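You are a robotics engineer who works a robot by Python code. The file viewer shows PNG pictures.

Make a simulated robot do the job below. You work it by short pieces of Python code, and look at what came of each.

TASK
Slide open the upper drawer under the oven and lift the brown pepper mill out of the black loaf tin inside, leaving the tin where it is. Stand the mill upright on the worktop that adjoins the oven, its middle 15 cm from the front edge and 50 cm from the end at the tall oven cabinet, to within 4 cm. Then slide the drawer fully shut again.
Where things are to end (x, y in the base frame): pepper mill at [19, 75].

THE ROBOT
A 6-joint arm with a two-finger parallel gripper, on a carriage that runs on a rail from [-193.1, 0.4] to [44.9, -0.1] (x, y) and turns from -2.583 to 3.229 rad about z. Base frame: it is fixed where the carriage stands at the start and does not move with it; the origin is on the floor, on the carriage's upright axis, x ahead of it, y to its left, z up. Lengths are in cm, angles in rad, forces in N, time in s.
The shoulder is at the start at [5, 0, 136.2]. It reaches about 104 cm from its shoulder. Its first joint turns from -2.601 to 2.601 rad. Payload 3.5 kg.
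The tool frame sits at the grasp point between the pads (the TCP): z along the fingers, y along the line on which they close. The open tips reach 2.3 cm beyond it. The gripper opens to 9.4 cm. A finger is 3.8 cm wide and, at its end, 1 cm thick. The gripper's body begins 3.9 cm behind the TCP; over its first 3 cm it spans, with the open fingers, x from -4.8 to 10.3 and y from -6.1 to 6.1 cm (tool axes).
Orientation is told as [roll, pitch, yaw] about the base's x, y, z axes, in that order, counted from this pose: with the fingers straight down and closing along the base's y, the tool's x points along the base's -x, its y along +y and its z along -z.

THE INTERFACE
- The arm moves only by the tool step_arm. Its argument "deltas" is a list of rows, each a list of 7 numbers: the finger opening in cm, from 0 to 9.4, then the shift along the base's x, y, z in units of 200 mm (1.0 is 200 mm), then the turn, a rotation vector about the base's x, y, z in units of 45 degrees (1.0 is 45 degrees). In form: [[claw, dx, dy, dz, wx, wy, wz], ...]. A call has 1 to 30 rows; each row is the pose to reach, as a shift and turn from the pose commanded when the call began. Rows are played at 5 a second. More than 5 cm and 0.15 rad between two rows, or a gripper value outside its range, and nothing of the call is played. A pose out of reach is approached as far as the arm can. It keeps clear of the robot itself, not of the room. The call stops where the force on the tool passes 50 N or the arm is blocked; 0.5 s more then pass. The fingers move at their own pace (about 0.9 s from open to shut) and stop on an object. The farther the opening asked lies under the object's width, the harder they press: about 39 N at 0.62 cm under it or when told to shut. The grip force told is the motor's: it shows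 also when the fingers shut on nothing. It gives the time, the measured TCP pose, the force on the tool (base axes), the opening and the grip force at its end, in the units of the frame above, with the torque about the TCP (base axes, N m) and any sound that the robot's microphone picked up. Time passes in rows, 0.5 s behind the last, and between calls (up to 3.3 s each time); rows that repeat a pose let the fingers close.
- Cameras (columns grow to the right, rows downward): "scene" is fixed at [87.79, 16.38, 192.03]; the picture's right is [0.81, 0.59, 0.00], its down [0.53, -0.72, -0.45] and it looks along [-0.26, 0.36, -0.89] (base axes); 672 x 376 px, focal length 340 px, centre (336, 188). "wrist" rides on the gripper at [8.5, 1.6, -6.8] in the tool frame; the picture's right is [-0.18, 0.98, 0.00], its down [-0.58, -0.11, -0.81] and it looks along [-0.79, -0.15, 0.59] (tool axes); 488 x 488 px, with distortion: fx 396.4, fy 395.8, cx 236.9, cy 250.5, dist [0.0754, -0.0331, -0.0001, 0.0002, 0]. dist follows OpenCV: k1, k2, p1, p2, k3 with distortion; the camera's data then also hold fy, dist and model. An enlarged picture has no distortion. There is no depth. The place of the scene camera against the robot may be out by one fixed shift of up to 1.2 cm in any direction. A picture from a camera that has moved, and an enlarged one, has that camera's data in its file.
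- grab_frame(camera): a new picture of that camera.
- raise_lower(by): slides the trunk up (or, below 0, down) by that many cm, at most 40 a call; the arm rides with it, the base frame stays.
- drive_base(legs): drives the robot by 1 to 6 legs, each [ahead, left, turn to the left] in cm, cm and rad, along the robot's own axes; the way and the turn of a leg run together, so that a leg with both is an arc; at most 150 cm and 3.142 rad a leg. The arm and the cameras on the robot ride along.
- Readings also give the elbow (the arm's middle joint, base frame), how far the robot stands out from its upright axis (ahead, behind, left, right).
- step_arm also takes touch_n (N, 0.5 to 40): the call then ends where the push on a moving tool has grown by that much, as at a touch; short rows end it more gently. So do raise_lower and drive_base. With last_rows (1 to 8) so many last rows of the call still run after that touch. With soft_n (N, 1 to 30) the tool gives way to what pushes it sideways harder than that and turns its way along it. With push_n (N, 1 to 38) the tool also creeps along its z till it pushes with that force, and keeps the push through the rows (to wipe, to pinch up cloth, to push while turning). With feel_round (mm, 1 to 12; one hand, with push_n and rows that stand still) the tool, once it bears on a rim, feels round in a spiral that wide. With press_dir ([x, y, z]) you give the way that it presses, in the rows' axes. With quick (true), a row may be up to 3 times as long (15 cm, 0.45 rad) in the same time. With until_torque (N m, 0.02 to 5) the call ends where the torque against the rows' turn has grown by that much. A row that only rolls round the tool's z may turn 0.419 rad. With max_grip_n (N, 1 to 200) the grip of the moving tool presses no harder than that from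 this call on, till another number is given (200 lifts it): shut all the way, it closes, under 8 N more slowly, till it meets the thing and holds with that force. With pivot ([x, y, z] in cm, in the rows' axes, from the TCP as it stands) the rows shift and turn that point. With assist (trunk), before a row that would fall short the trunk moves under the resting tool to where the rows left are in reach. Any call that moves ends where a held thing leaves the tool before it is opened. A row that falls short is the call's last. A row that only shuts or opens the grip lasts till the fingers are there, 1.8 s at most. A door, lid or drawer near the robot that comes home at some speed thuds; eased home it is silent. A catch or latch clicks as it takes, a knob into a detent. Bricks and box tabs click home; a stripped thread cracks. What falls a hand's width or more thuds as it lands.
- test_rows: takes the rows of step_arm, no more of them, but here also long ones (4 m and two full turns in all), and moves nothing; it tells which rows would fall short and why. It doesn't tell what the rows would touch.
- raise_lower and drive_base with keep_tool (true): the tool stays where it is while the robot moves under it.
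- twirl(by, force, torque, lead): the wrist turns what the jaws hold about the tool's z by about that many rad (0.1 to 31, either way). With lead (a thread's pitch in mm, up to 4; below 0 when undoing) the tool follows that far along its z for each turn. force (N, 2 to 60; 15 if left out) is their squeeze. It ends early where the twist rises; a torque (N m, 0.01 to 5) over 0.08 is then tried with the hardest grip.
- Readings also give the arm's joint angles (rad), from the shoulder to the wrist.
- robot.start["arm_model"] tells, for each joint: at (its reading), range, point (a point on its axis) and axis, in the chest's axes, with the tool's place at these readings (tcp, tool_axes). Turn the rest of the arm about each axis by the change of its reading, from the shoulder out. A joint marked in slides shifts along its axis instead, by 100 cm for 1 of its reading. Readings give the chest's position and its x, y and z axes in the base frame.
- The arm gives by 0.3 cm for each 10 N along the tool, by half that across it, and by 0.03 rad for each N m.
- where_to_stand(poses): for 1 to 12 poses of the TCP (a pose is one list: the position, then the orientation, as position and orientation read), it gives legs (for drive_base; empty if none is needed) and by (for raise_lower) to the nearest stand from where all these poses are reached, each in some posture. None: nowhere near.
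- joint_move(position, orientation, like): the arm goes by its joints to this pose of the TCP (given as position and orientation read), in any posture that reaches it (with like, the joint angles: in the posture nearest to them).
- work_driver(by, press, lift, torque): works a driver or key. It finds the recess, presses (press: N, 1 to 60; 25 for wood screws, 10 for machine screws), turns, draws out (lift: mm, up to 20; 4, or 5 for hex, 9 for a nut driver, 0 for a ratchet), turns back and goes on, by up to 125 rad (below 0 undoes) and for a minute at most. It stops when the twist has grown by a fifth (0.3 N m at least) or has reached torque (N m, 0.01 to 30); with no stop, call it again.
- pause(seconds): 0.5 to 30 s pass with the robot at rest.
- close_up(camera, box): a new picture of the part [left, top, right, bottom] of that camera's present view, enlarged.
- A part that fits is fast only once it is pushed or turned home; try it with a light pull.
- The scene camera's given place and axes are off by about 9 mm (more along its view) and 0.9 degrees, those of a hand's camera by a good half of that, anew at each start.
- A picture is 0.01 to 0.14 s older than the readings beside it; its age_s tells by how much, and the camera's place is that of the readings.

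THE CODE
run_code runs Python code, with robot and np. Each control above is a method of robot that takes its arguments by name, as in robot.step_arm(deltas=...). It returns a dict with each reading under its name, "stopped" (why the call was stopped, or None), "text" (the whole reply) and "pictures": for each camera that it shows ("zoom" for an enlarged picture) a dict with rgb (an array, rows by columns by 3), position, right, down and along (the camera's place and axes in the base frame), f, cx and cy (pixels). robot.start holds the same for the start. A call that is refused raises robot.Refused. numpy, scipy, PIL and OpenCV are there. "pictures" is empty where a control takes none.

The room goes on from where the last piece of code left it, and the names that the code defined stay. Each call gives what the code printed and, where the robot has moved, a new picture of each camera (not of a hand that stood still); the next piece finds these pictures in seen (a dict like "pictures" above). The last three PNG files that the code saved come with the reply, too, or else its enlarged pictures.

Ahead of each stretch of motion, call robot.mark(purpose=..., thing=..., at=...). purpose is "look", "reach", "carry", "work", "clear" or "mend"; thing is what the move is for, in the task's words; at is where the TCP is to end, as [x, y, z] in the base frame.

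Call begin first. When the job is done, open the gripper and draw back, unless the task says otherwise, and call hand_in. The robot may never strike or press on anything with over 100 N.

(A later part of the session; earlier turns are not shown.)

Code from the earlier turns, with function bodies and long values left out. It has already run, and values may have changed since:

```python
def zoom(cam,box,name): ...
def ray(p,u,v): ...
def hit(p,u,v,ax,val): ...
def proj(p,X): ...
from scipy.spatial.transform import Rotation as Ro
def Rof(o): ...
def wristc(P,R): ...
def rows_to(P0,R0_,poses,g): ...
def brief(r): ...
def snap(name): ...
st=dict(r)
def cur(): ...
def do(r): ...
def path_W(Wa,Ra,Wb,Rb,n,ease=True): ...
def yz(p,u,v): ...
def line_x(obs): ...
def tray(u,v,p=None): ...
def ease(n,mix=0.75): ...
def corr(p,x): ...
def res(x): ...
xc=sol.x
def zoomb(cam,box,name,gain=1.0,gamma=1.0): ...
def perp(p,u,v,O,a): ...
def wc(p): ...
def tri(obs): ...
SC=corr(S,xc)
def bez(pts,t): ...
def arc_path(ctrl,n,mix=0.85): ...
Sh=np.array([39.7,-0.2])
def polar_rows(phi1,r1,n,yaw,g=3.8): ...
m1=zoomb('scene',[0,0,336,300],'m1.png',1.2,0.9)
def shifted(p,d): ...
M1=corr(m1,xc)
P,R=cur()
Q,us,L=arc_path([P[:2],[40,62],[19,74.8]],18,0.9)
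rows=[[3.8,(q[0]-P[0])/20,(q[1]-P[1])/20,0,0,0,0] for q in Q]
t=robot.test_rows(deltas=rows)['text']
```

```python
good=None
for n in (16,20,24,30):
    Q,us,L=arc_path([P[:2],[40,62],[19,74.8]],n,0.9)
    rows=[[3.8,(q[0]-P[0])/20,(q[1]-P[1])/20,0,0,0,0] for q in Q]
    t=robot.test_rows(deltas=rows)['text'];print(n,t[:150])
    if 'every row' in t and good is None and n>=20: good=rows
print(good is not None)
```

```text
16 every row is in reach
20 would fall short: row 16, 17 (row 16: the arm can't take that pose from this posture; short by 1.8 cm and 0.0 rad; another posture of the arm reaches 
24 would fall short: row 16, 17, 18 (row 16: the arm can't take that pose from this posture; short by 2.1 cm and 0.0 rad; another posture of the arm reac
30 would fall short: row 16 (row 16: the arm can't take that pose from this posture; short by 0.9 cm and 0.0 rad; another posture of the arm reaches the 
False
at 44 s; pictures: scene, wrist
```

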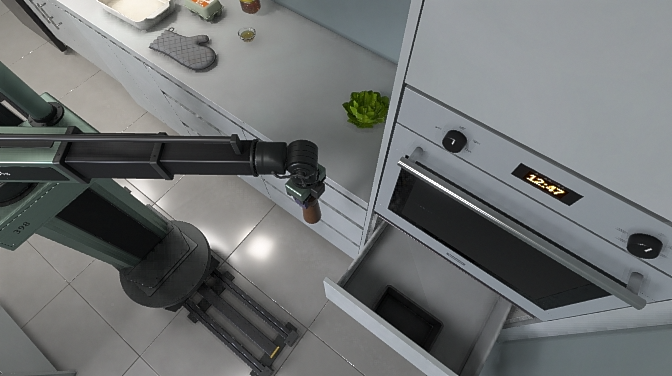

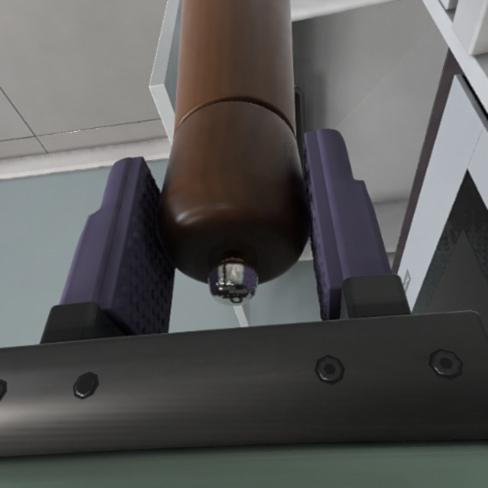

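```python
Q,us,L=arc_path([P[:2],[40,62],[19,74.8]],16,0.85)
rows=[[3.8,(q[0]-P[0])/20,(q[1]-P[1])/20,0,0,0,0] for q in Q]
t=robot.test_rows(deltas=rows)['text'];print(t)
if 'every row' in t:
    do(robot.step_arm(deltas=rows))
    p13,q13=snap('overtop')
    n1=zoomb('scene',[230,30,360,130],'n1.png',1.1,1.0)
```

```text
every row is in reach
{'clock': 47.4, 'position': [19.06, 74.81, 110.53], 'orientation': [-0.004, 0.002, 0.003], 'wrist_force': [-0.2, 0.5, -2.4], 'moment': [-0.01, 0.05, -0.02], 'opening': 4.68, 'finger_force': 33.2, 'joint angles': [-1.281, 0.0, 0.188, 0.188, 0.002, -1.574, 1.29], 'chest position': [-7.26, 0.03, 127.85], 'robot x, y, heading': [-7.57, -0.16, 0.009], 'stopped': None}
at 47 s; pictures: scene, wrist, n1.png
```

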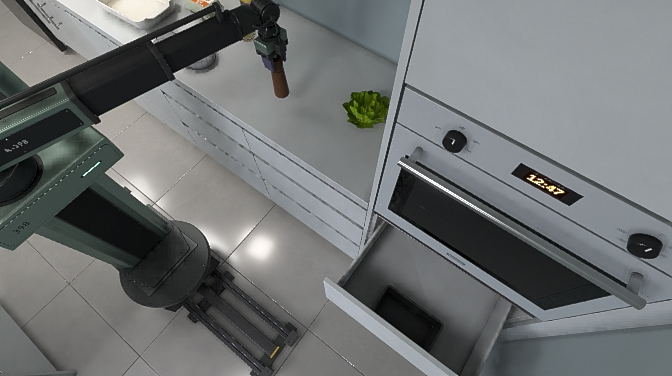

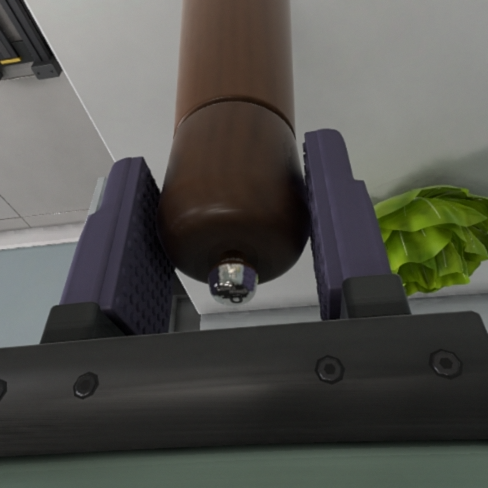

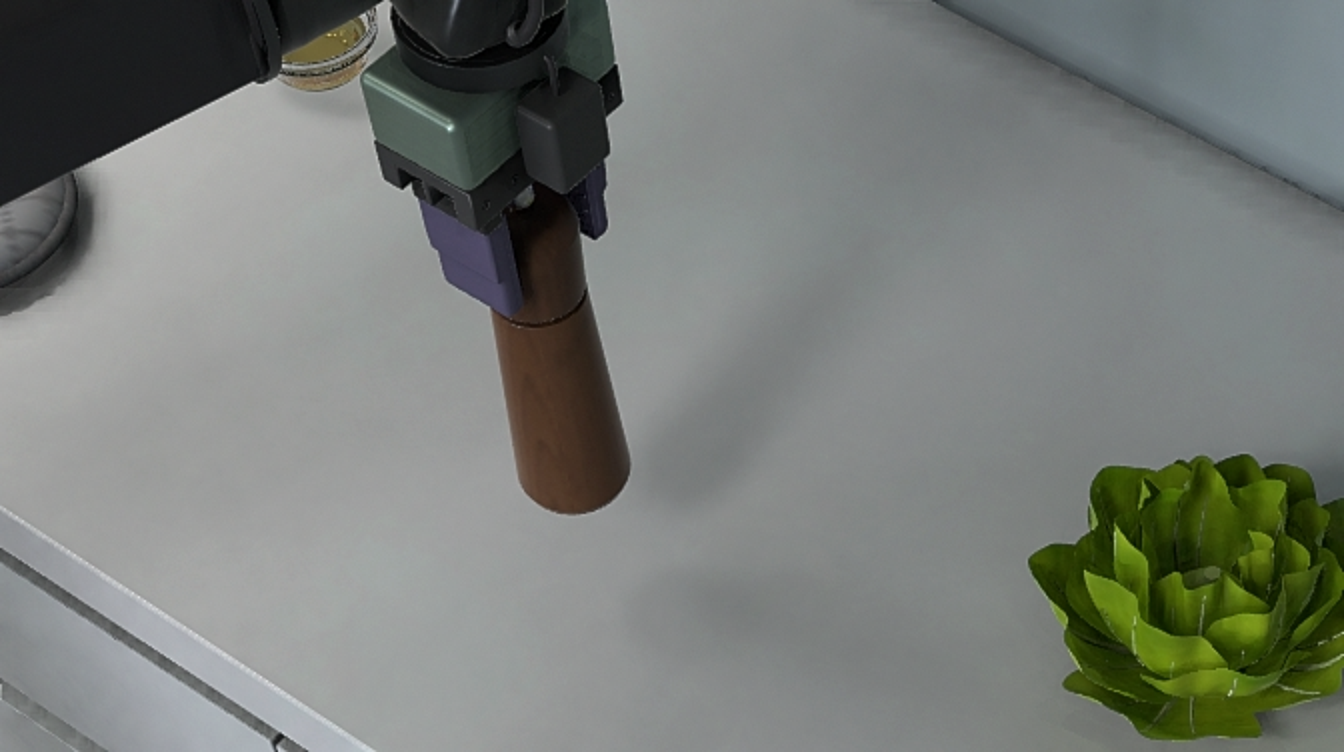

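```python
N1=corr(n1,xc)
print('mill base',hit(N1,574/2,468/2,1,74.8),hit(N1,574/2,468/2,0,19.0))
print('edge',line_x([(wc(p13),32,0),(wc(p13),110,152),(N1,0,253),(N1,187,375)]))
print('end',[hit(wc(p13),u,v,2,87) for u,v in [(200,316),(320,305),(480,293)]])
do(robot.raise_lower(by=-10,touch_n=3))
p14,q14=snap('down')
n2=zoomb('scene',[230,30,360,130],'n2.png',1.1,1.0)
```

```text
mill base [18.95 74.8  94.99] [19.   74.75 95.07]
edge (array([59.94, 86.44]), array([-0.25,  0.24,  0.01, -0.01]))
end [array([67.92, 59.68, 87.  ]), array([67.52, 79.41, 87.  ]), array([ 67.56, 102.41,  87.  ])]
{'clock': 52.5, 'position': [18.99, 74.77, 103.22], 'orientation': [-0.004, 0.002, 0.003], 'wrist_force': [0.0, 0.0, -2.0], 'moment': [0.02, -0.01, 0.03], 'opening': 4.68, 'finger_force': 33.5, 'joint angles': [-1.281, 0.0, 0.188, 0.188, 0.002, -1.574, 1.29], 'chest position': [-7.24, -0.0, 120.23], 'robot x, y, heading': [-7.57, -0.16, 0.009], 'stopped': 'the force on the tool changed by as much as was asked; the commanded pose is now the measured one'}
at 52 s; pictures: scene, wrist, n2.png
```

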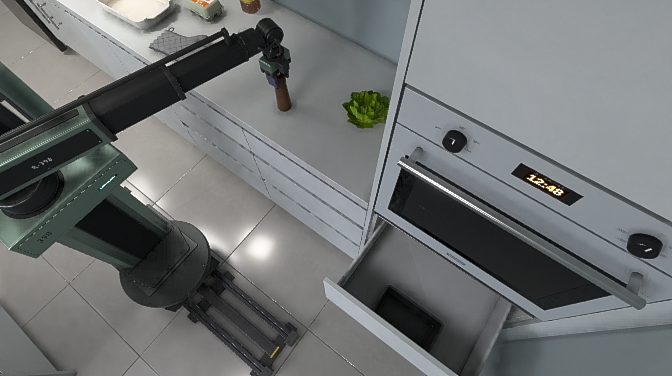

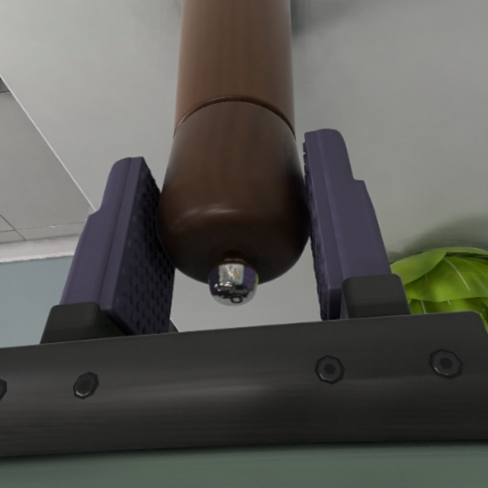

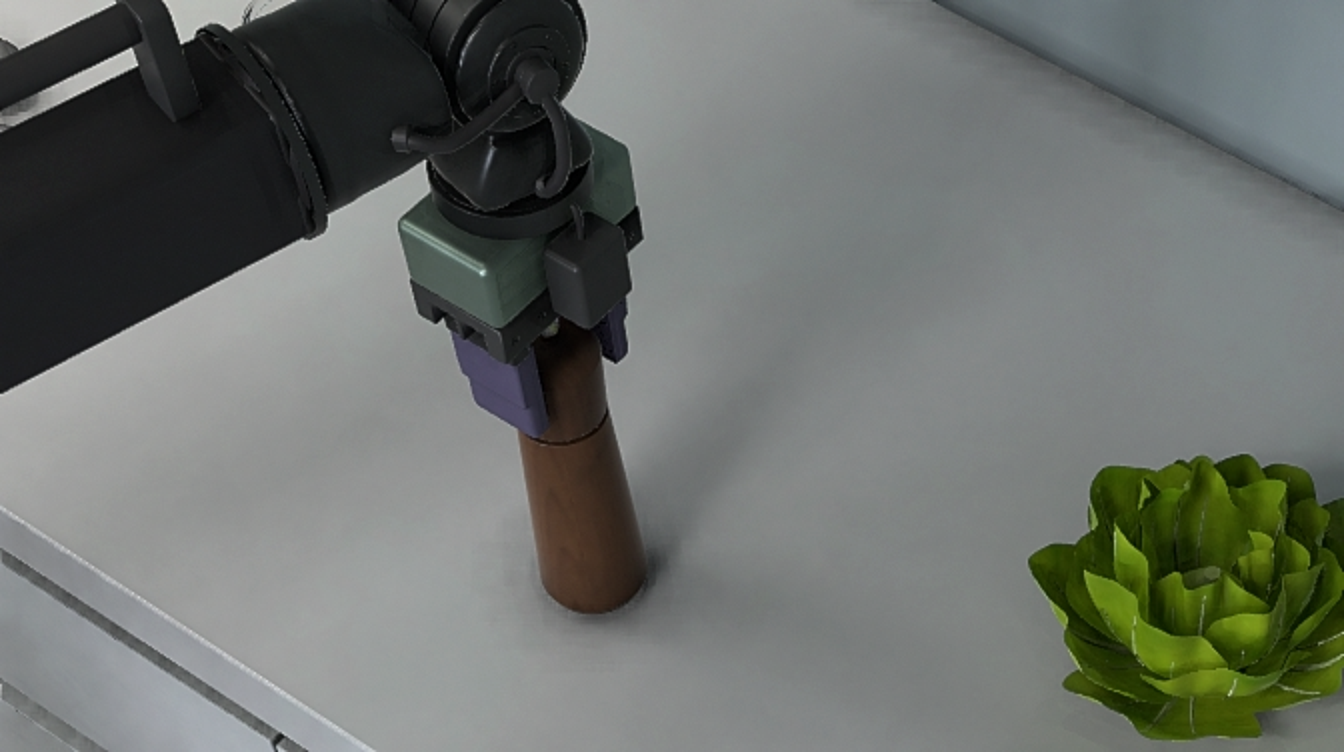

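```python
print(st['text'])
o1=zoomb('scene',[265,90,303,120],'o1.png',1.3,0.9)
r=robot.pause(seconds=0.5); print(r['wrist_force'],r['position'],r['chest position'])
```

```text
clock: 52.5
position: [18.99, 74.77, 103.22]
orientation: [-0.004, 0.002, 0.003]
wrist_force: [0.0, 0.0, -2.0]
moment: [0.02, -0.01, 0.03]
opening: 4.68
finger_force: 33.5
joint angles: [-1.281, 0.0, 0.188, 0.188, 0.002, -1.574, 1.29]
elbow: [16.08, 65.22, 120.44]
trunk travel left (down, up): [-72.8, 24.2]
robot x, y, heading: [-7.57, -0.16, 0.009]
stands out: [73.3, 207.0, 79.3, 21.9]
chest position: [-7.24, -0.0, 120.23]
chest axes: [[0.9999, 0.0108, 0.0], [-0.0108, 0.9999, 0.0001], [0.0, -0.0001, 1.0]]
stopped: the force on the tool changed by as much as was asked; the commanded pose is now the measured one
[0.4, -0.2, -2.1] [19.0, 74.79, 103.21] [-7.24, 0.02, 120.24]
at 53 s; pictures: scene, wrist, o1.png
```

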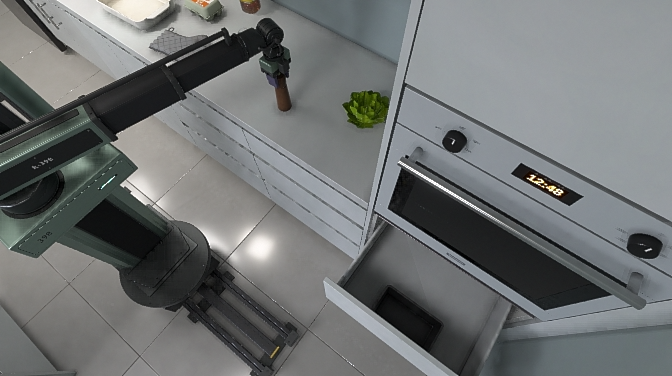

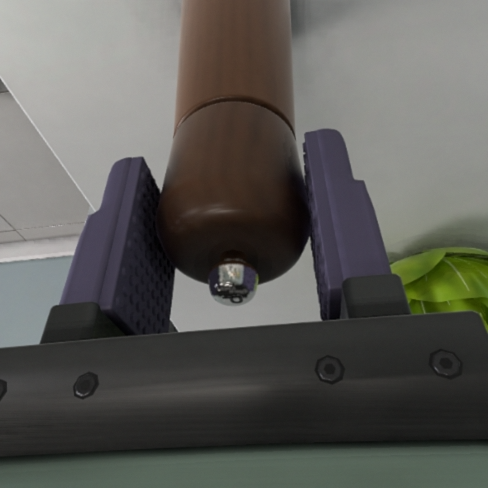

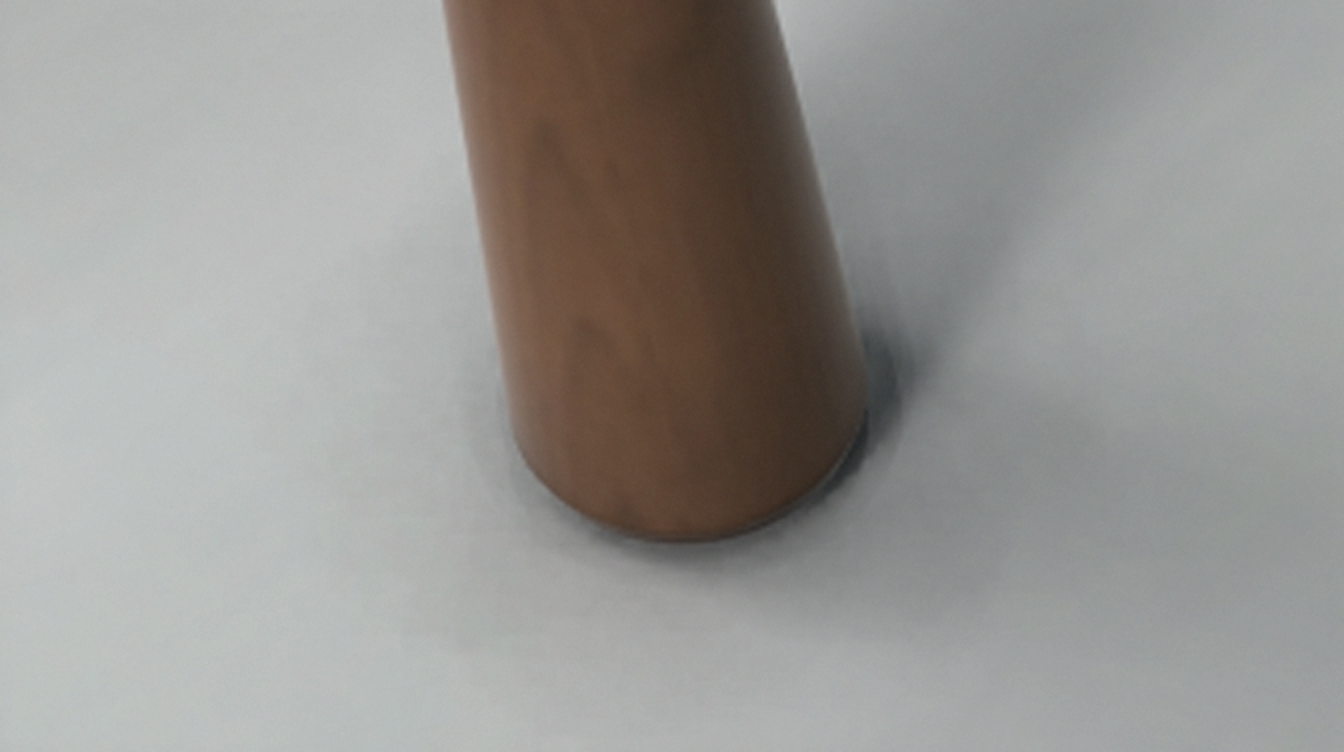

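```python
do(robot.raise_lower(by=-0.2))
o2=zoomb('scene',[265,90,303,120],'o2.png',1.3,0.9)
```

```text
{'clock': 53.5, 'position': [19.04, 74.86, 103.03], 'orientation': [0.0, 0.002, 0.003], 'wrist_force': [0.7, 2.2, 18.1], 'moment': [-0.01, 0.0, 0.0], 'opening': 4.68, 'finger_force': 33.7, 'joint angles': [-1.281, 0.0, 0.188, 0.188, 0.002, -1.573, 1.29], 'chest position': [-7.32, 0.01, 120.23], 'robot x, y, heading': [-7.57, -0.16, 0.009], 'stopped': None}
at 54 s; pictures: scene, wrist, o2.png
```

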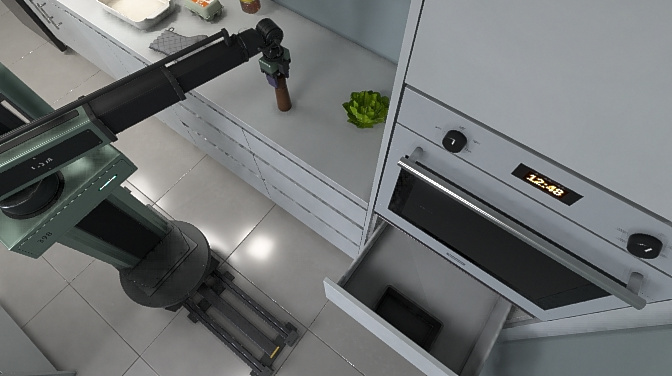

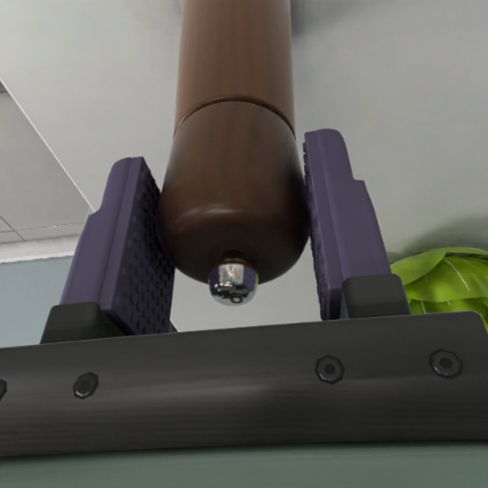

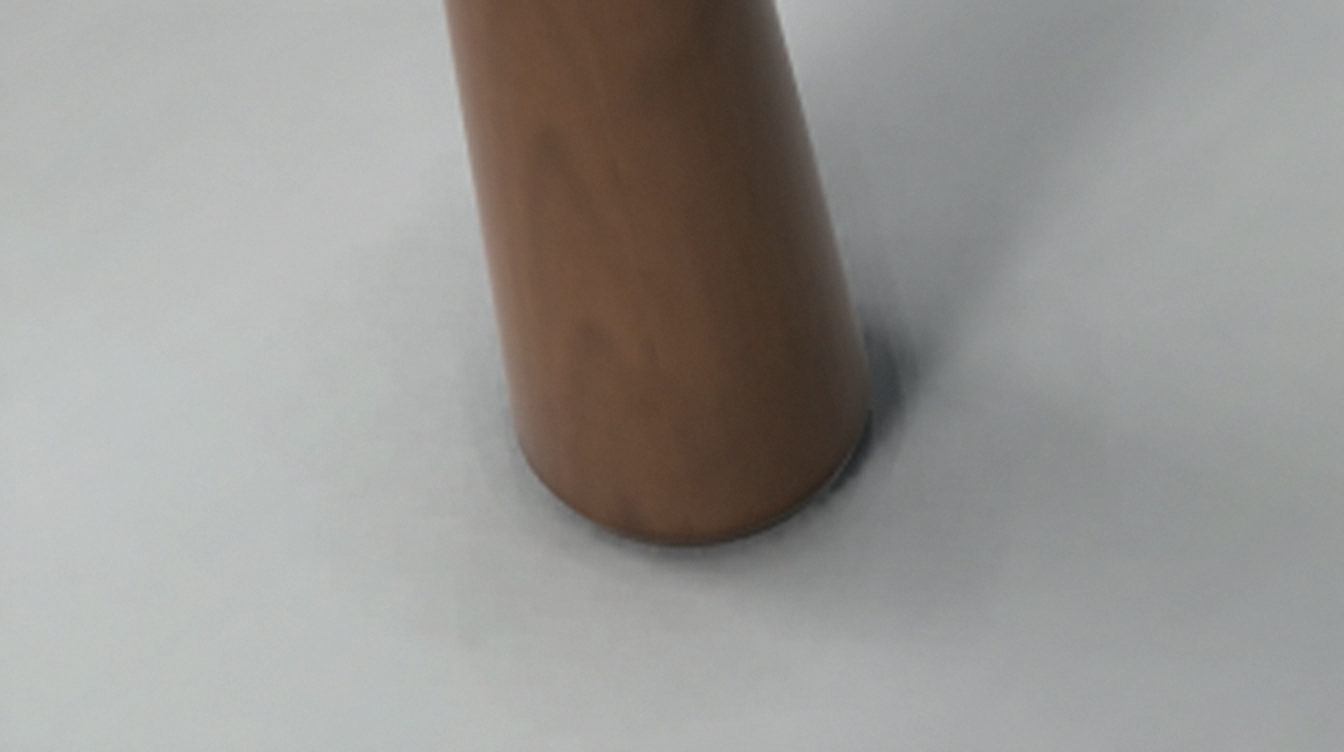

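```python
robot.mark(purpose='clear',thing='brown pepper mill',at=[19,74.8,103])
do(robot.step_arm(deltas=[[9.4,0,0,0,0,0,0]]))
P,R=cur(); Wc=wristc(P,R)
n=26
Q,us,L=arc_path([Wc[:2],[37,74.8],[52,45],[60,10]],n,0.8)
def sm(t): t=np.clip(t,0,1); return t*t*(3-2*t)
poses=[];gs=[]
for q,u in zip(Q,us):
    a=np.radians(65)*sm((u-0.2)/0.8)
    r_=Ro.from_rotvec([a,0,0]).as_matrix()@R
    poses.append((np.r_[q,Wc[2]]+17.2*r_[:,2],r_)); gs.append(9.4*(1-sm((u-0.3)/0.4)))
rows=rows_to(P,R,poses,gs)
print(np.round([p for p,_ in poses],1).tolist(), np.round(gs,1))
A=np.array([[0]*7]+rows); print(np.max(np.linalg.norm(np.diff(A[:,1:4],axis=0),axis=1))*20,np.max(np.linalg.norm(np.diff(A[:,4:],axis=0),axis=1))*np.pi/4)
print(robot.test_rows(deltas=rows)['text'])
```

```text
{'clock': 55.3, 'position': [19.16, 74.79, 103.03], 'orientation': [-0.003, 0.004, 0.003], 'wrist_force': [-0.7, -0.1, 0.1], 'moment': [0.01, 0.01, 0.02], 'opening': 9.41, 'finger_force': 0.1, 'joint angles': [-1.281, 0.0, 0.188, 0.188, 0.002, -1.576, 1.288], 'chest position': [-7.27, 0.06, 120.33], 'robot x, y, heading': [-7.57, -0.16, 0.009], 'stopped': None}
[[20.0, 74.8, 103.0], [21.3, 74.6, 103.0], [23.1, 74.3, 103.0], [25.2, 73.6, 103.0], [27.6, 72.5, 103.0], [30.2, 70.9, 103.0], [32.8, 68.8, 103.0], [35.4, 66.3, 103.0], [38.0, 63.8, 103.0], [40.5, 61.3, 103.1], [42.8, 58.9, 103.2], [45.0, 56.5, 103.6], [47.1, 54.3, 104.1], [49.0, 52.0, 104.9], [50.7, 49.6, 105.9], [52.3, 47.1, 107.1], [53.7, 44.4, 108.3], [54.9, 41.7, 109.5], [56.0, 39.0, 110.5], [57.0, 36.3, 111.4], [57.8, 33.7, 112.0], [58.5, 31.4, 112.5], [59.0, 29.3, 112.7], [59.4, 27.7, 112.9], [59.7, 26.4, 112.9], [59.9, 25.6, 112.9]] [9.4 9.4 9.4 9.4 9.4 9.4 9.4 9.4 9.4 9.2 8.2 6.6 4.7 2.8 1.2 0.2 0.  0.
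 0.  0.  0.  0.  0.  0.  0.  0. ]
3.623779681186944 0.11703935334072683
would fall short: row 5, 6, 7, 9 (row 5: the arm can't take that pose from this posture; short by 1.7 cm and 0.0 rad; no clear posture reaches the last pose from here; with assist the robot looks for a place from which the rows are in reach)
at 55 s; pictures: scene, wrist
```

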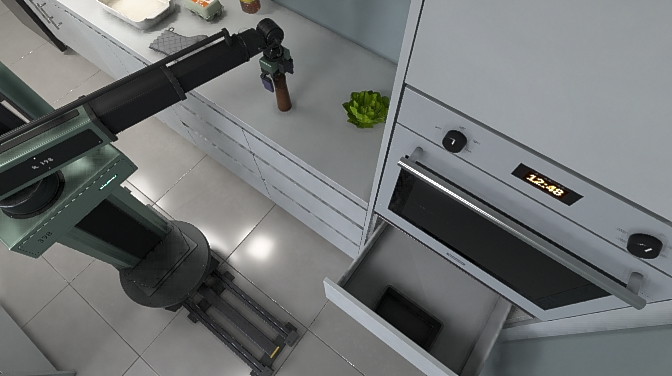

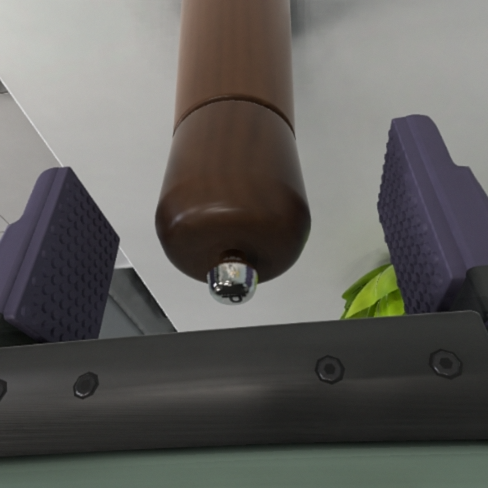

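```python
robot.mark(purpose='clear',thing='brown pepper mill',at=[19,74.8,109.5])
do(robot.raise_lower(by=6.5))
p15,q15=snap('released')
P,R=cur(); Wc=wristc(P,R)
def swing(n,dz):
    Q,us,L=arc_path([Wc[:2],[48,55],[60,11.5]],n,0.8)
    poses=[];gs=[]
    for q,u in zip(Q,us):
        a=np.radians(55)*sm((u-0.1)/0.9)
        r_=Ro.from_rotvec([a,0,0]).as_matrix()@R
        poses.append((np.r_[q,Wc[2]+dz]+17.2*r_[:,2],r_)); gs.append(9.4*(1-sm((u-0.25)/0.45)))
    return rows_to(P,R,poses,gs),poses
for dz in (-0.3,-0.2,-0.1,0,0.1,0.2,0.3):
    print(dz,robot.test_rows(deltas=swing(24,dz)[0])['text'][:140])
print(np.round([p for p,_ in swing(24,0)[1]],1).tolist())
```

```text
{'clock': 56.4, 'position': [19.2, 74.91, 109.62], 'orientation': [-0.003, 0.004, 0.003], 'wrist_force': [0.5, 0.3, 0.7], 'moment': [0.0, -0.02, 0.04], 'opening': 9.41, 'finger_force': 0.0, 'joint angles': [-1.281, 0.0, 0.188, 0.188, 0.002, -1.576, 1.288], 'chest position': [-7.27, -0.05, 126.7], 'robot x, y, heading': [-7.57, -0.16, 0.009], 'stopped': None}
-0.3 would fall short: row 1, 2, 3, 4, 5, 6, 7, 8, 20, 21, 22, 24 (row 1: the arm can't take that pose from this posture; short by 0.5 cm and 0.0
-0.2 would fall short: row 5, 6, 7 (row 5: the arm can't take that pose from this posture; short by 1.8 cm and 0.0 rad; another posture of the ar
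-0.1 every row is in reach
0 every row is in reach
0.1 would fall short: row 12, 13, 14, 15, 16, 17 (row 12: the arm can't take that pose from this posture; short by 3.6 cm and 0.087 rad; another
0.2 would fall short: row 9, 10, 11, 12, 13, 14, 15, 16, 17 (row 9: the arm can't take that pose from this posture; short by 1.2 cm and 0.017 ra
0.3 would fall short: row 1, 2, 3, 4, 8, 9, 10, 11, 12, 13, 14, 15, 16, 17, 18, 19 (row 1: the arm can't take that pose from this posture; short
[[19.9, 74.4, 109.6], [21.1, 73.6, 109.6], [22.6, 72.4, 109.6], [24.5, 70.9, 109.6], [26.7, 69.1, 109.6], [29.2, 67.1, 109.6], [31.8, 65.0, 109.6], [34.5, 62.8, 109.7], [37.3, 60.6, 109.8], [40.0, 58.3, 110.0], [42.6, 56.0, 110.4], [45.1, 53.6, 111.0], [47.5, 51.0, 111.7], [49.6, 48.4, 112.5], [51.5, 45.6, 113.4], [53.3, 42.7, 114.3], [54.8, 39.8, 115.1], [56.0, 36.9, 115.7], [57.1, 34.2, 116.2], [58.0, 31.7, 116.6], [58.7, 29.6, 116.8], [59.3, 27.8, 116.9], [59.7, 26.4, 116.9], [59.9, 25.6, 116.9]]
at 56 s; pictures: scene, wrist
```

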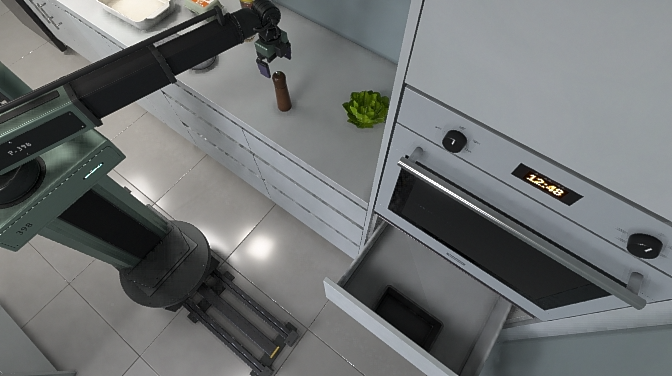

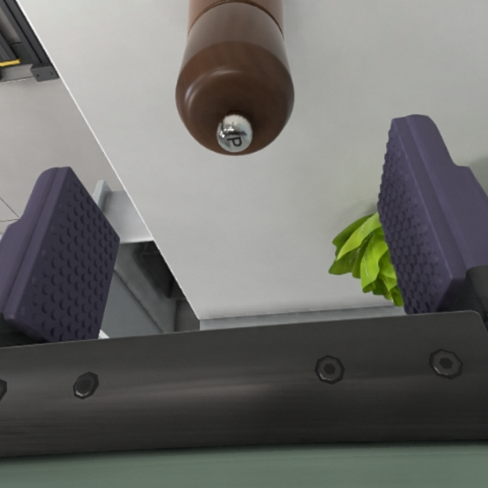

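```python
rows,poses=swing(24,-0.05)
t=robot.test_rows(deltas=rows)['text'];print(t)
if 'every row' in t:
    robot.mark(purpose='reach',thing='front of the upper drawer',at=[100.5,26,77])
    do(robot.step_arm(deltas=rows))
    if st['stopped'] is None:
        do(robot.drive_base(legs=[[41,0,0]]))
        p16,q16=snap('front')
        r1=zoomb('scene',[310,220,560,376],'r1.png',1.2,0.9)
```

```text
every row is in reach
{'clock': 57.8, 'position': [23.39, 71.64, 109.52], 'orientation': [-0.003, 0.004, 0.003], 'wrist_force': [0.6, -0.3, 0.0], 'moment': [-0.01, -0.03, -0.03], 'opening': 9.41, 'finger_force': 0.1, 'joint angles': [-1.215, 0.0, 0.18, 0.18, 0.002, -1.576, 1.222], 'chest position': [-7.26, 0.04, 126.57], 'robot x, y, heading': [-7.57, -0.16, 0.009], 'stopped': None}
{'clock': 60.4, 'position': [63.54, 71.5, 109.47], 'orientation': [-0.003, 0.002, 0.007], 'wrist_force': [0.1, -1.0, -0.2], 'moment': [0.03, -0.03, -0.02], 'opening': 9.41, 'finger_force': 0.2, 'joint angles': [-1.215, 0.0, 0.18, 0.18, 0.002, -1.576, 1.222], 'chest position': [33.08, -0.03, 126.76], 'robot x, y, heading': [32.81, -0.18, 0.018], 'stopped': None}
at 60 s; pictures: scene, wrist, r1.png
```

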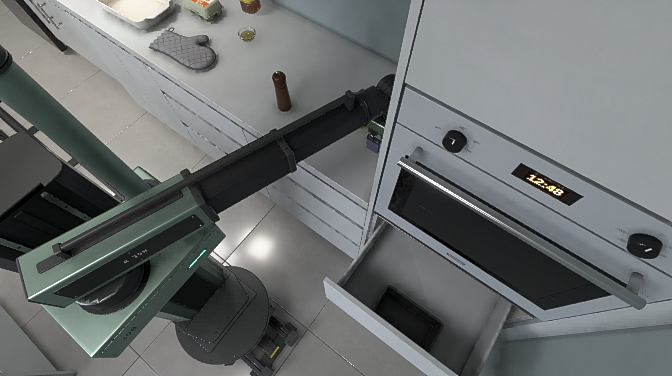

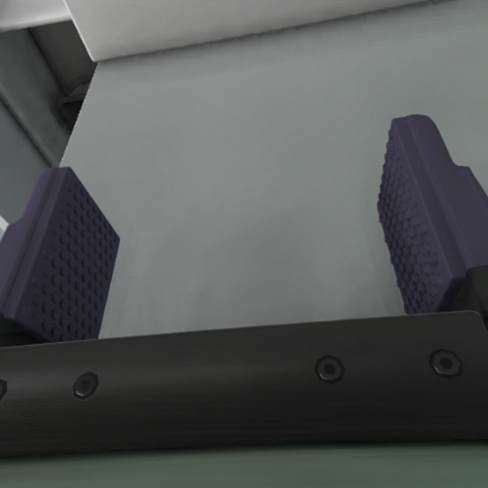

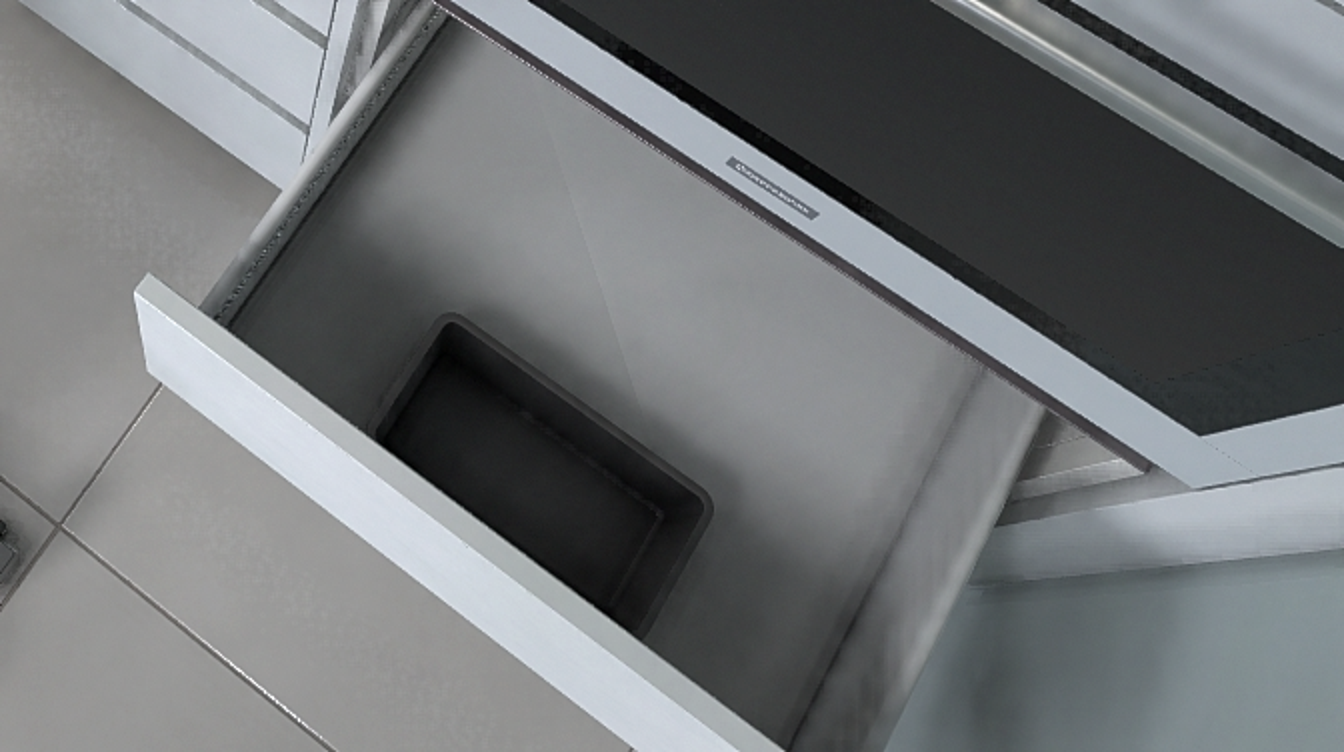

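```python
print(st['text']); print(list(st.keys()))
P,R=cur()
print('panel foot line',[hit(wc(p16),u,v,2,87.3) for u,v in [(96,62),(250,36),(440,1)]])
t1=zoomb('scene',[320,60,440,170],'t1.png',1.3,0.9)
t2=zoomb('scene',[200,60,400,215],'t2.png',1.0,1.0)
for dz in np.arange(-0.8,0.81,0.1):
    print(round(dz,1),robot.test_rows(deltas=[[9.4,-0.1,-0.1,dz/20,0,0,0]])['text'][:130])
```

```text
clock: 60.4
position: [63.54, 71.5, 109.47]
orientation: [-0.003, 0.002, 0.007]
wrist_force: [0.1, -1.0, -0.2]
moment: [0.03, -0.03, -0.02]
opening: 9.41
finger_force: 0.2
joint angles: [-1.215, 0.0, 0.18, 0.18, 0.002, -1.576, 1.222]
elbow: [60.17, 62.33, 126.52]
trunk travel left (down, up): [-79.2, 17.8]
robot x, y, heading: [32.81, -0.18, 0.018]
stands out: [36.3, 247.3, 77.3, 21.8]
chest position: [33.08, -0.03, 126.76]
chest axes: [[0.9999, 0.0138, 0.0002], [-0.0138, 0.9999, 0.0002], [-0.0002, -0.0002, 1.0]]
['stopped', 'text', 'clock', 'position', 'orientation', 'wrist_force', 'moment', 'opening', 'finger_force', 'joint angles', 'elbow', 'trunk travel left (down, up)', 'robot x, y, heading', 'stands out', 'chest position', 'chest axes', 'pictures', "joints allow a turn about the tool's z of", 'mean force', 'out of reach, approached as far as the arm can']
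panel foot line [array([68.11, 60.12, 87.3 ]), array([68.19, 71.63, 87.3 ]), array([68.34, 84.07, 87.3 ])]
-0.8 would fall short: row 1 (row 1: the arm can't take that pose from this posture; short by 2.0 cm and 0.0 rad; no clear posture reac
-0.7 would fall short: row 1 (row 1: the arm can't take that pose from this posture; short by 2.0 cm and 0.0 rad; no clear posture reac
-0.6 would fall short: row 1 (row 1: the arm can't take that pose from this posture; short by 2.0 cm and 0.0 rad; no clear posture reac
-0.5 would fall short: row 1 (row 1: the arm can't take that pose from this posture; short by 1.9 cm and 0.0 rad; no clear posture reac
-0.4 would fall short: row 1 (row 1: the arm can't take that pose from this posture; short by 1.0 cm and 0.0 rad; no clear posture reac
-0.3 every row is in reach
-0.2 every row is in reach
-0.1 every row is in reach
-0.0 every row is in reach
0.1 every row is in reach
0.2 would fall short: row 1 (row 1: the arm can't take that pose from this posture; short by 1.0 cm and 0.0 rad; no clear posture reac
0.3 would fall short: row 1 (row 1: the arm can't take that pose from this posture; short by 1.0 cm and 0.0 rad; no clear posture reac
0.4 would fall short: row 1 (row 1: the arm can't take that pose from this posture; short by 1.9 cm and 0.0 rad; no clear posture reac
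0.5 would fall short: row 1 (row 1: the arm can't take that pose from this posture; short by 2.0 cm and 0.0 rad; no clear posture reac
0.6 would fall short: row 1 (row 1: the arm can't take that pose from this posture; short by 2.0 cm and 0.0 rad; no clear posture reac
0.7 would fall short: row 1 (row 1: the arm can't take that pose from this posture; short by 2.5 cm and 0.0 rad; no clear posture reac
0.8 would fall short: row 1 (row 1: the arm can't take that pose from this posture; short by 2.5 cm and 0.0 rad; no clear posture reac
at 60 s; pictures: scene, wrist, t1.png, t2.png
```

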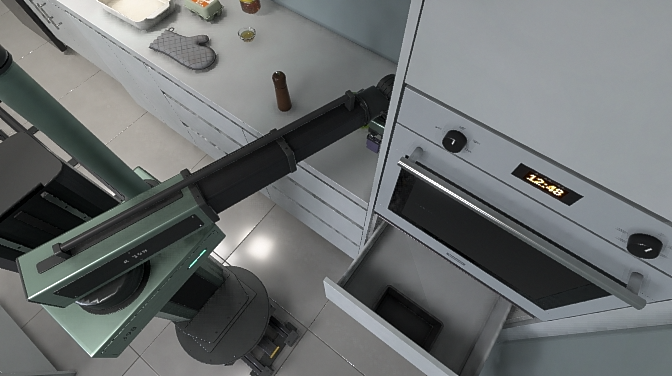

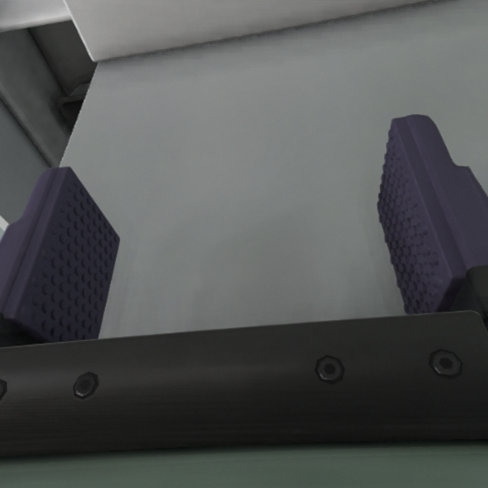

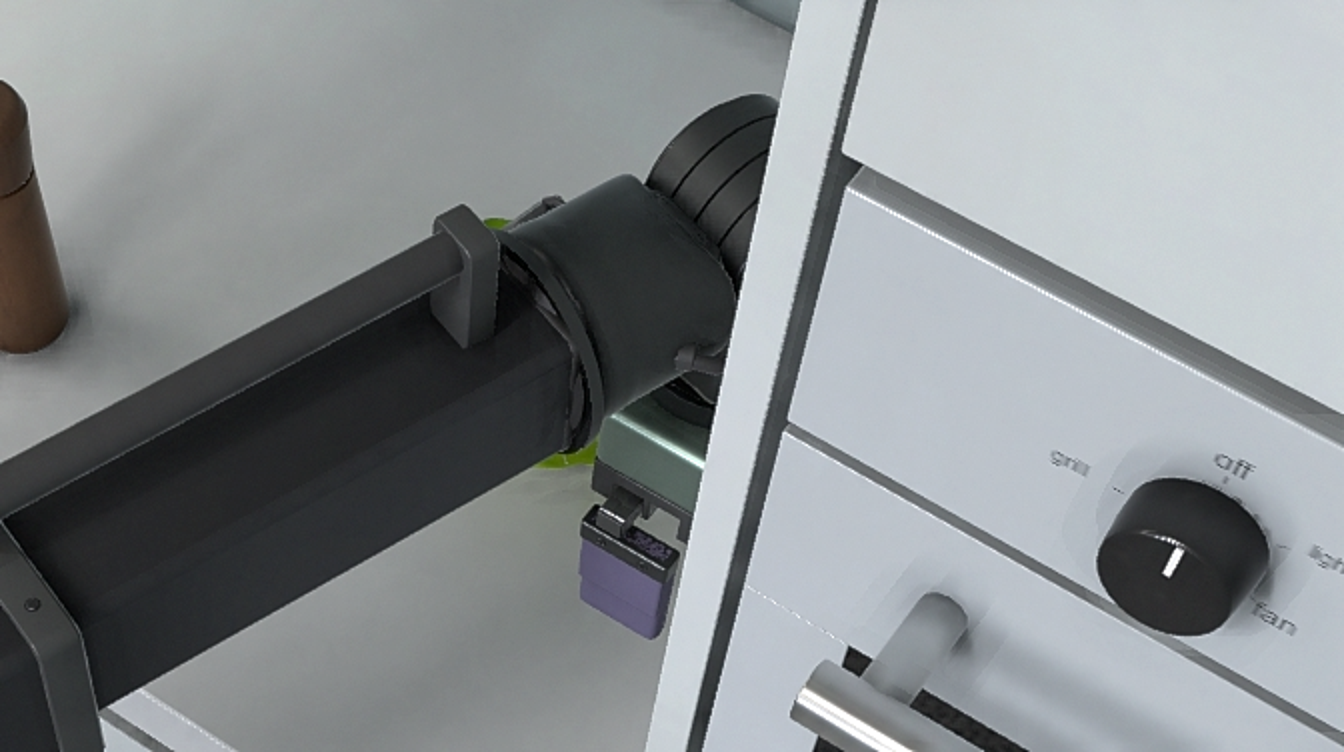

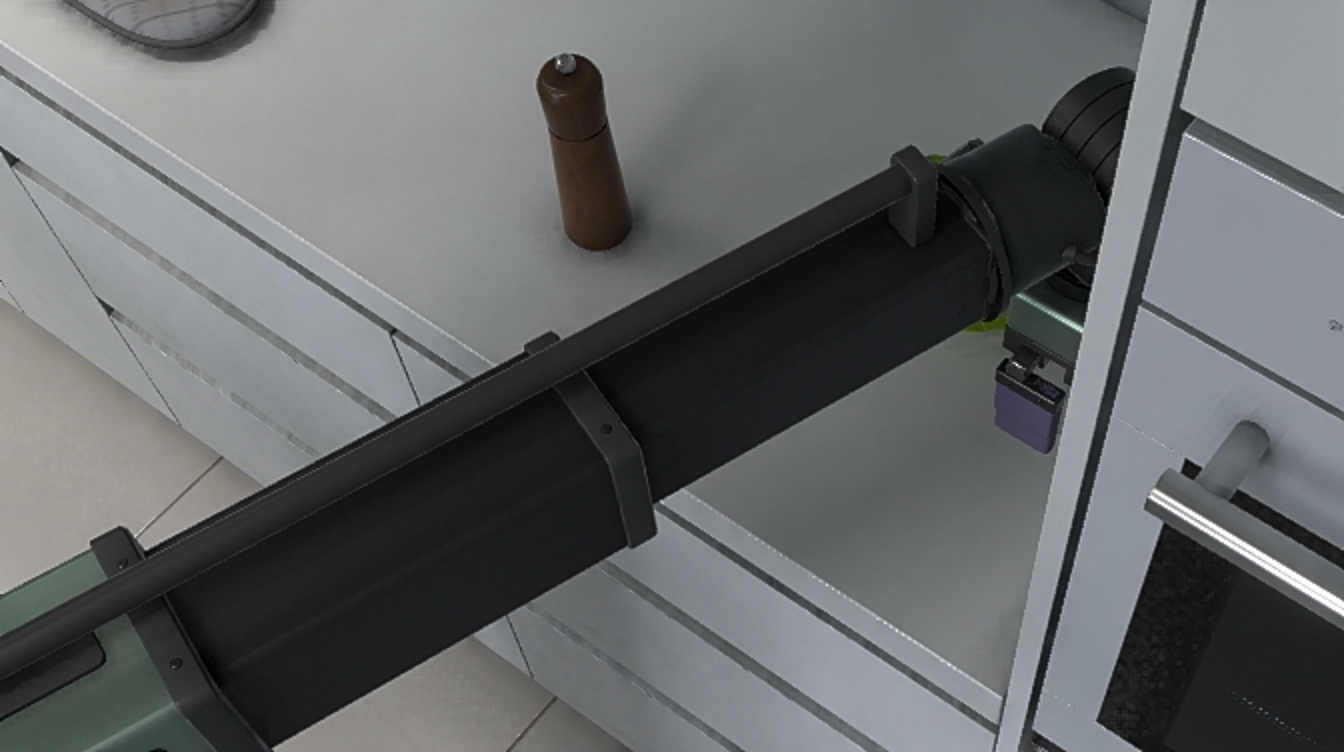

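```python
print(st['out of reach, approached as far as the arm can']); print(st["joints allow a turn about the tool's z of"])
P,R=cur(); Wc=wristc(P,R); Sh=np.array([37.9,0])
def swing2(n,dz,Lw=17.2):
    Q,us,L=arc_path([Wc[:2],[52,38],[72,32],[100.5,11.5]],n,0.8)
    poses=[];gs=[]
    for q,u in zip(Q,us):
        a=np.radians(55)*sm((u-0.35)/0.65)
        r_=Ro.from_rotvec([a,0,0]).as_matrix()@R
        w0=P-Lw*R[:,2]
        poses.append((np.r_[q,w0[2]+dz]+Lw*r_[:,2],r_)); gs.append(9.4*(1-sm((u-0.3)/0.45)))
    return rows_to(P,R,poses,gs),poses,Q
rows,poses,Q=swing2(26,0)
print(np.round([p for p,_ in poses],1).tolist()); print(np.round(np.linalg.norm(Q-Sh,axis=1),1))
for dz in np.arange(-0.3,0.16,0.05):
    print(round(dz,2),robot.test_rows(deltas=swing2(26,dz)[0])['text'][:120])
for dz in np.arange(-0.40,-0.29,0.02):
    print(round(dz,2),robot.test_rows(deltas=[[9.4,-0.1,-0.1,dz/20,0,0,0]])['text'][:30])
for dz in np.arange(0.1,0.21,0.02):
    print(round(dz,2),robot.test_rows(deltas=[[9.4,-0.1,-0.1,dz/20,0,0,0]])['text'][:30])
```

```text
row 4 (row 4: the arm can't take that pose from this posture; short by 1.2 cm and 0.0 rad)
[1.745, -4.189]
[[63.3, 70.7, 109.5], [62.9, 69.5, 109.5], [62.4, 67.8, 109.5], [61.8, 65.7, 109.5], [61.2, 63.2, 109.5], [60.7, 60.3, 109.5], [60.3, 57.0, 109.5], [60.2, 53.4, 109.5], [60.6, 49.5, 109.5], [61.6, 45.6, 109.5], [63.4, 41.9, 109.5], [65.8, 39.0, 109.5], [68.7, 37.0, 109.6], [71.9, 35.6, 109.9], [75.3, 34.7, 110.4], [78.7, 34.1, 111.2], [82.0, 33.4, 112.2], [85.2, 32.7, 113.2], [88.2, 31.8, 114.2], [90.9, 30.8, 115.1], [93.4, 29.8, 115.8], [95.5, 28.7, 116.3], [97.3, 27.6, 116.5], [98.7, 26.8, 116.7], [99.8, 26.0, 116.8], [100.5, 25.6, 116.8]]
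[75.2 73.9 72.1 70.  67.4 64.5 61.3 57.9 54.6 51.5 48.9 47.2 46.5 46.6
 47.3 48.6 50.3 52.2 54.1 56.1 57.9 59.6 61.  62.2 63.1 63.6]
-0.3 would fall short: row 1, 2, 3, 4, 5, 6, 7, 8, 9, 10, 22, 23, 24, 25, 26 (row 1: the arm can't take that pose from this p
-0.25 would fall short: row 3, 4, 5, 6, 7, 8, 9, 22, 23, 24 (row 3: the arm can't take that pose from this posture; short by 0
-0.2 would fall short: row 5, 6, 7, 9 (row 5: the arm can't take that pose from this posture; short by 1.8 cm and 0.0 rad; no
-0.15 would fall short: row 5, 6, 9 (row 5: the arm can't take that pose from this posture; short by 0.9 cm and 0.0 rad; anoth
-0.1 every row is in reach
-0.05 every row is in reach
-0.0 every row is in reach
0.05 would fall short: row 15, 16, 17, 18, 19 (row 15: the arm can't take that pose from this posture; short by 3.6 cm and 0.
0.1 would fall short: row 13, 14, 15, 16, 17, 18, 19 (row 13: the arm can't take that pose from this posture; short by 3.6 c
0.15 would fall short: row 12, 13, 14, 15, 16, 17, 18, 19, 20 (row 12: the arm can't take that pose from this posture; short 
-0.4 would fall short: row 1 (row 1
-0.38 would fall short: row 1 (row 1
-0.36 would fall short: row 1 (row 1
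-0.34 would fall short: row 1 (row 1
-0.32 would fall short: row 1 (row 1
-0.3 every row is in reach
0.1 every row is in reach
0.12 every row is in reach
0.14 every row is in reach
0.16 every row is in reach
0.18 every row is in reach
0.2 would fall short: row 1 (row 1
at 60 s; pictures: scene, wrist
```

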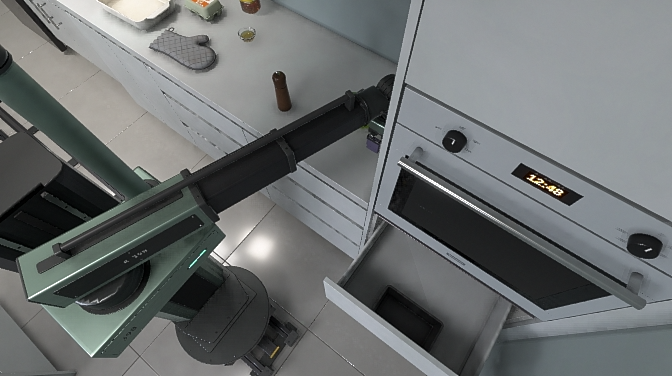

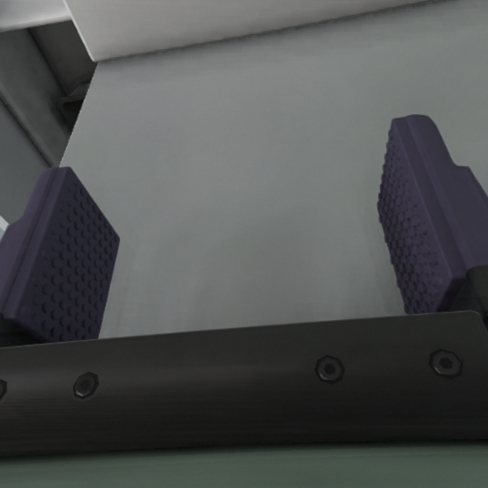

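```python
KEY='out of reach, approached as far as the arm can'
def do(r):
    st.clear(); st.update(r); brief(r)
    if KEY in r: print('SHORT:',r[KEY])
    return r
def centre_dz(g,dx=0.0,dy=-0.1):
    ok=[dz for dz in np.arange(-0.6,0.61,0.05) if 'every row' in robot.test_rows(deltas=[[g,dx,dy,dz/20,0,0,0]])['text']]
    return (min(ok)+max(ok))/2 if ok else 0.0
def swing3(n,dz):
    Q,us,L=arc_path([Wc[:2],[52,38],[72,32],[100.5,11.5]],n,0.45)
    poses=[];gs=[]
    for q,u in zip(Q,us):
        a=np.radians(55)*sm((u-0.3)/0.7)
        r_=Ro.from_rotvec([a,0,0]).as_matrix()@R
        poses.append((np.r_[q,Wc[2]+dz]+17.2*r_[:,2],r_)); gs.append(9.4*(1-sm((u-0.3)/0.45)))
    return rows_to(P,R,poses,gs),poses
rows,poses=swing3(23,-0.05)
A=np.array([[0]*7]+rows); print(np.max(np.linalg.norm(np.diff(A[:,1:4],axis=0),axis=1))*20,np.max(np.linalg.norm(np.diff(A[:,4:],axis=0),axis=1))*np.pi/4)
t=robot.test_rows(deltas=rows)['text'];print(t)
if 'every row' in t:
    robot.mark(purpose='mend',thing='hand out from beside the oven cabinet, to the front of the upper drawer',at=[100.5,25.6,116.8])
    do(robot.step_arm(deltas=rows))
    t3=zoomb('scene',[200,60,400,215],'t3.png',1.0,1.0)
```

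```text
3.9411064217218863 0.10824590474853955
every row is in reach
{'clock': 65.5, 'position': [100.62, 25.47, 116.81], 'orientation': [0.954, -0.006, 0.007], 'wrist_force': [-0.3, 0.7, 0.4], 'moment': [0.02, 0.02, -0.01], 'opening': 0.0, 'finger_force': 30.1, 'joint angles': [-0.168, 0.0, 0.119, 0.119, 0.946, -1.428, 0.096], 'chest position': [33.16, -0.08, 126.68], 'robot x, y, heading': [32.86, -0.18, 0.018], 'stopped': None}
at 66 s; pictures: scene, wrist, t3.png
```

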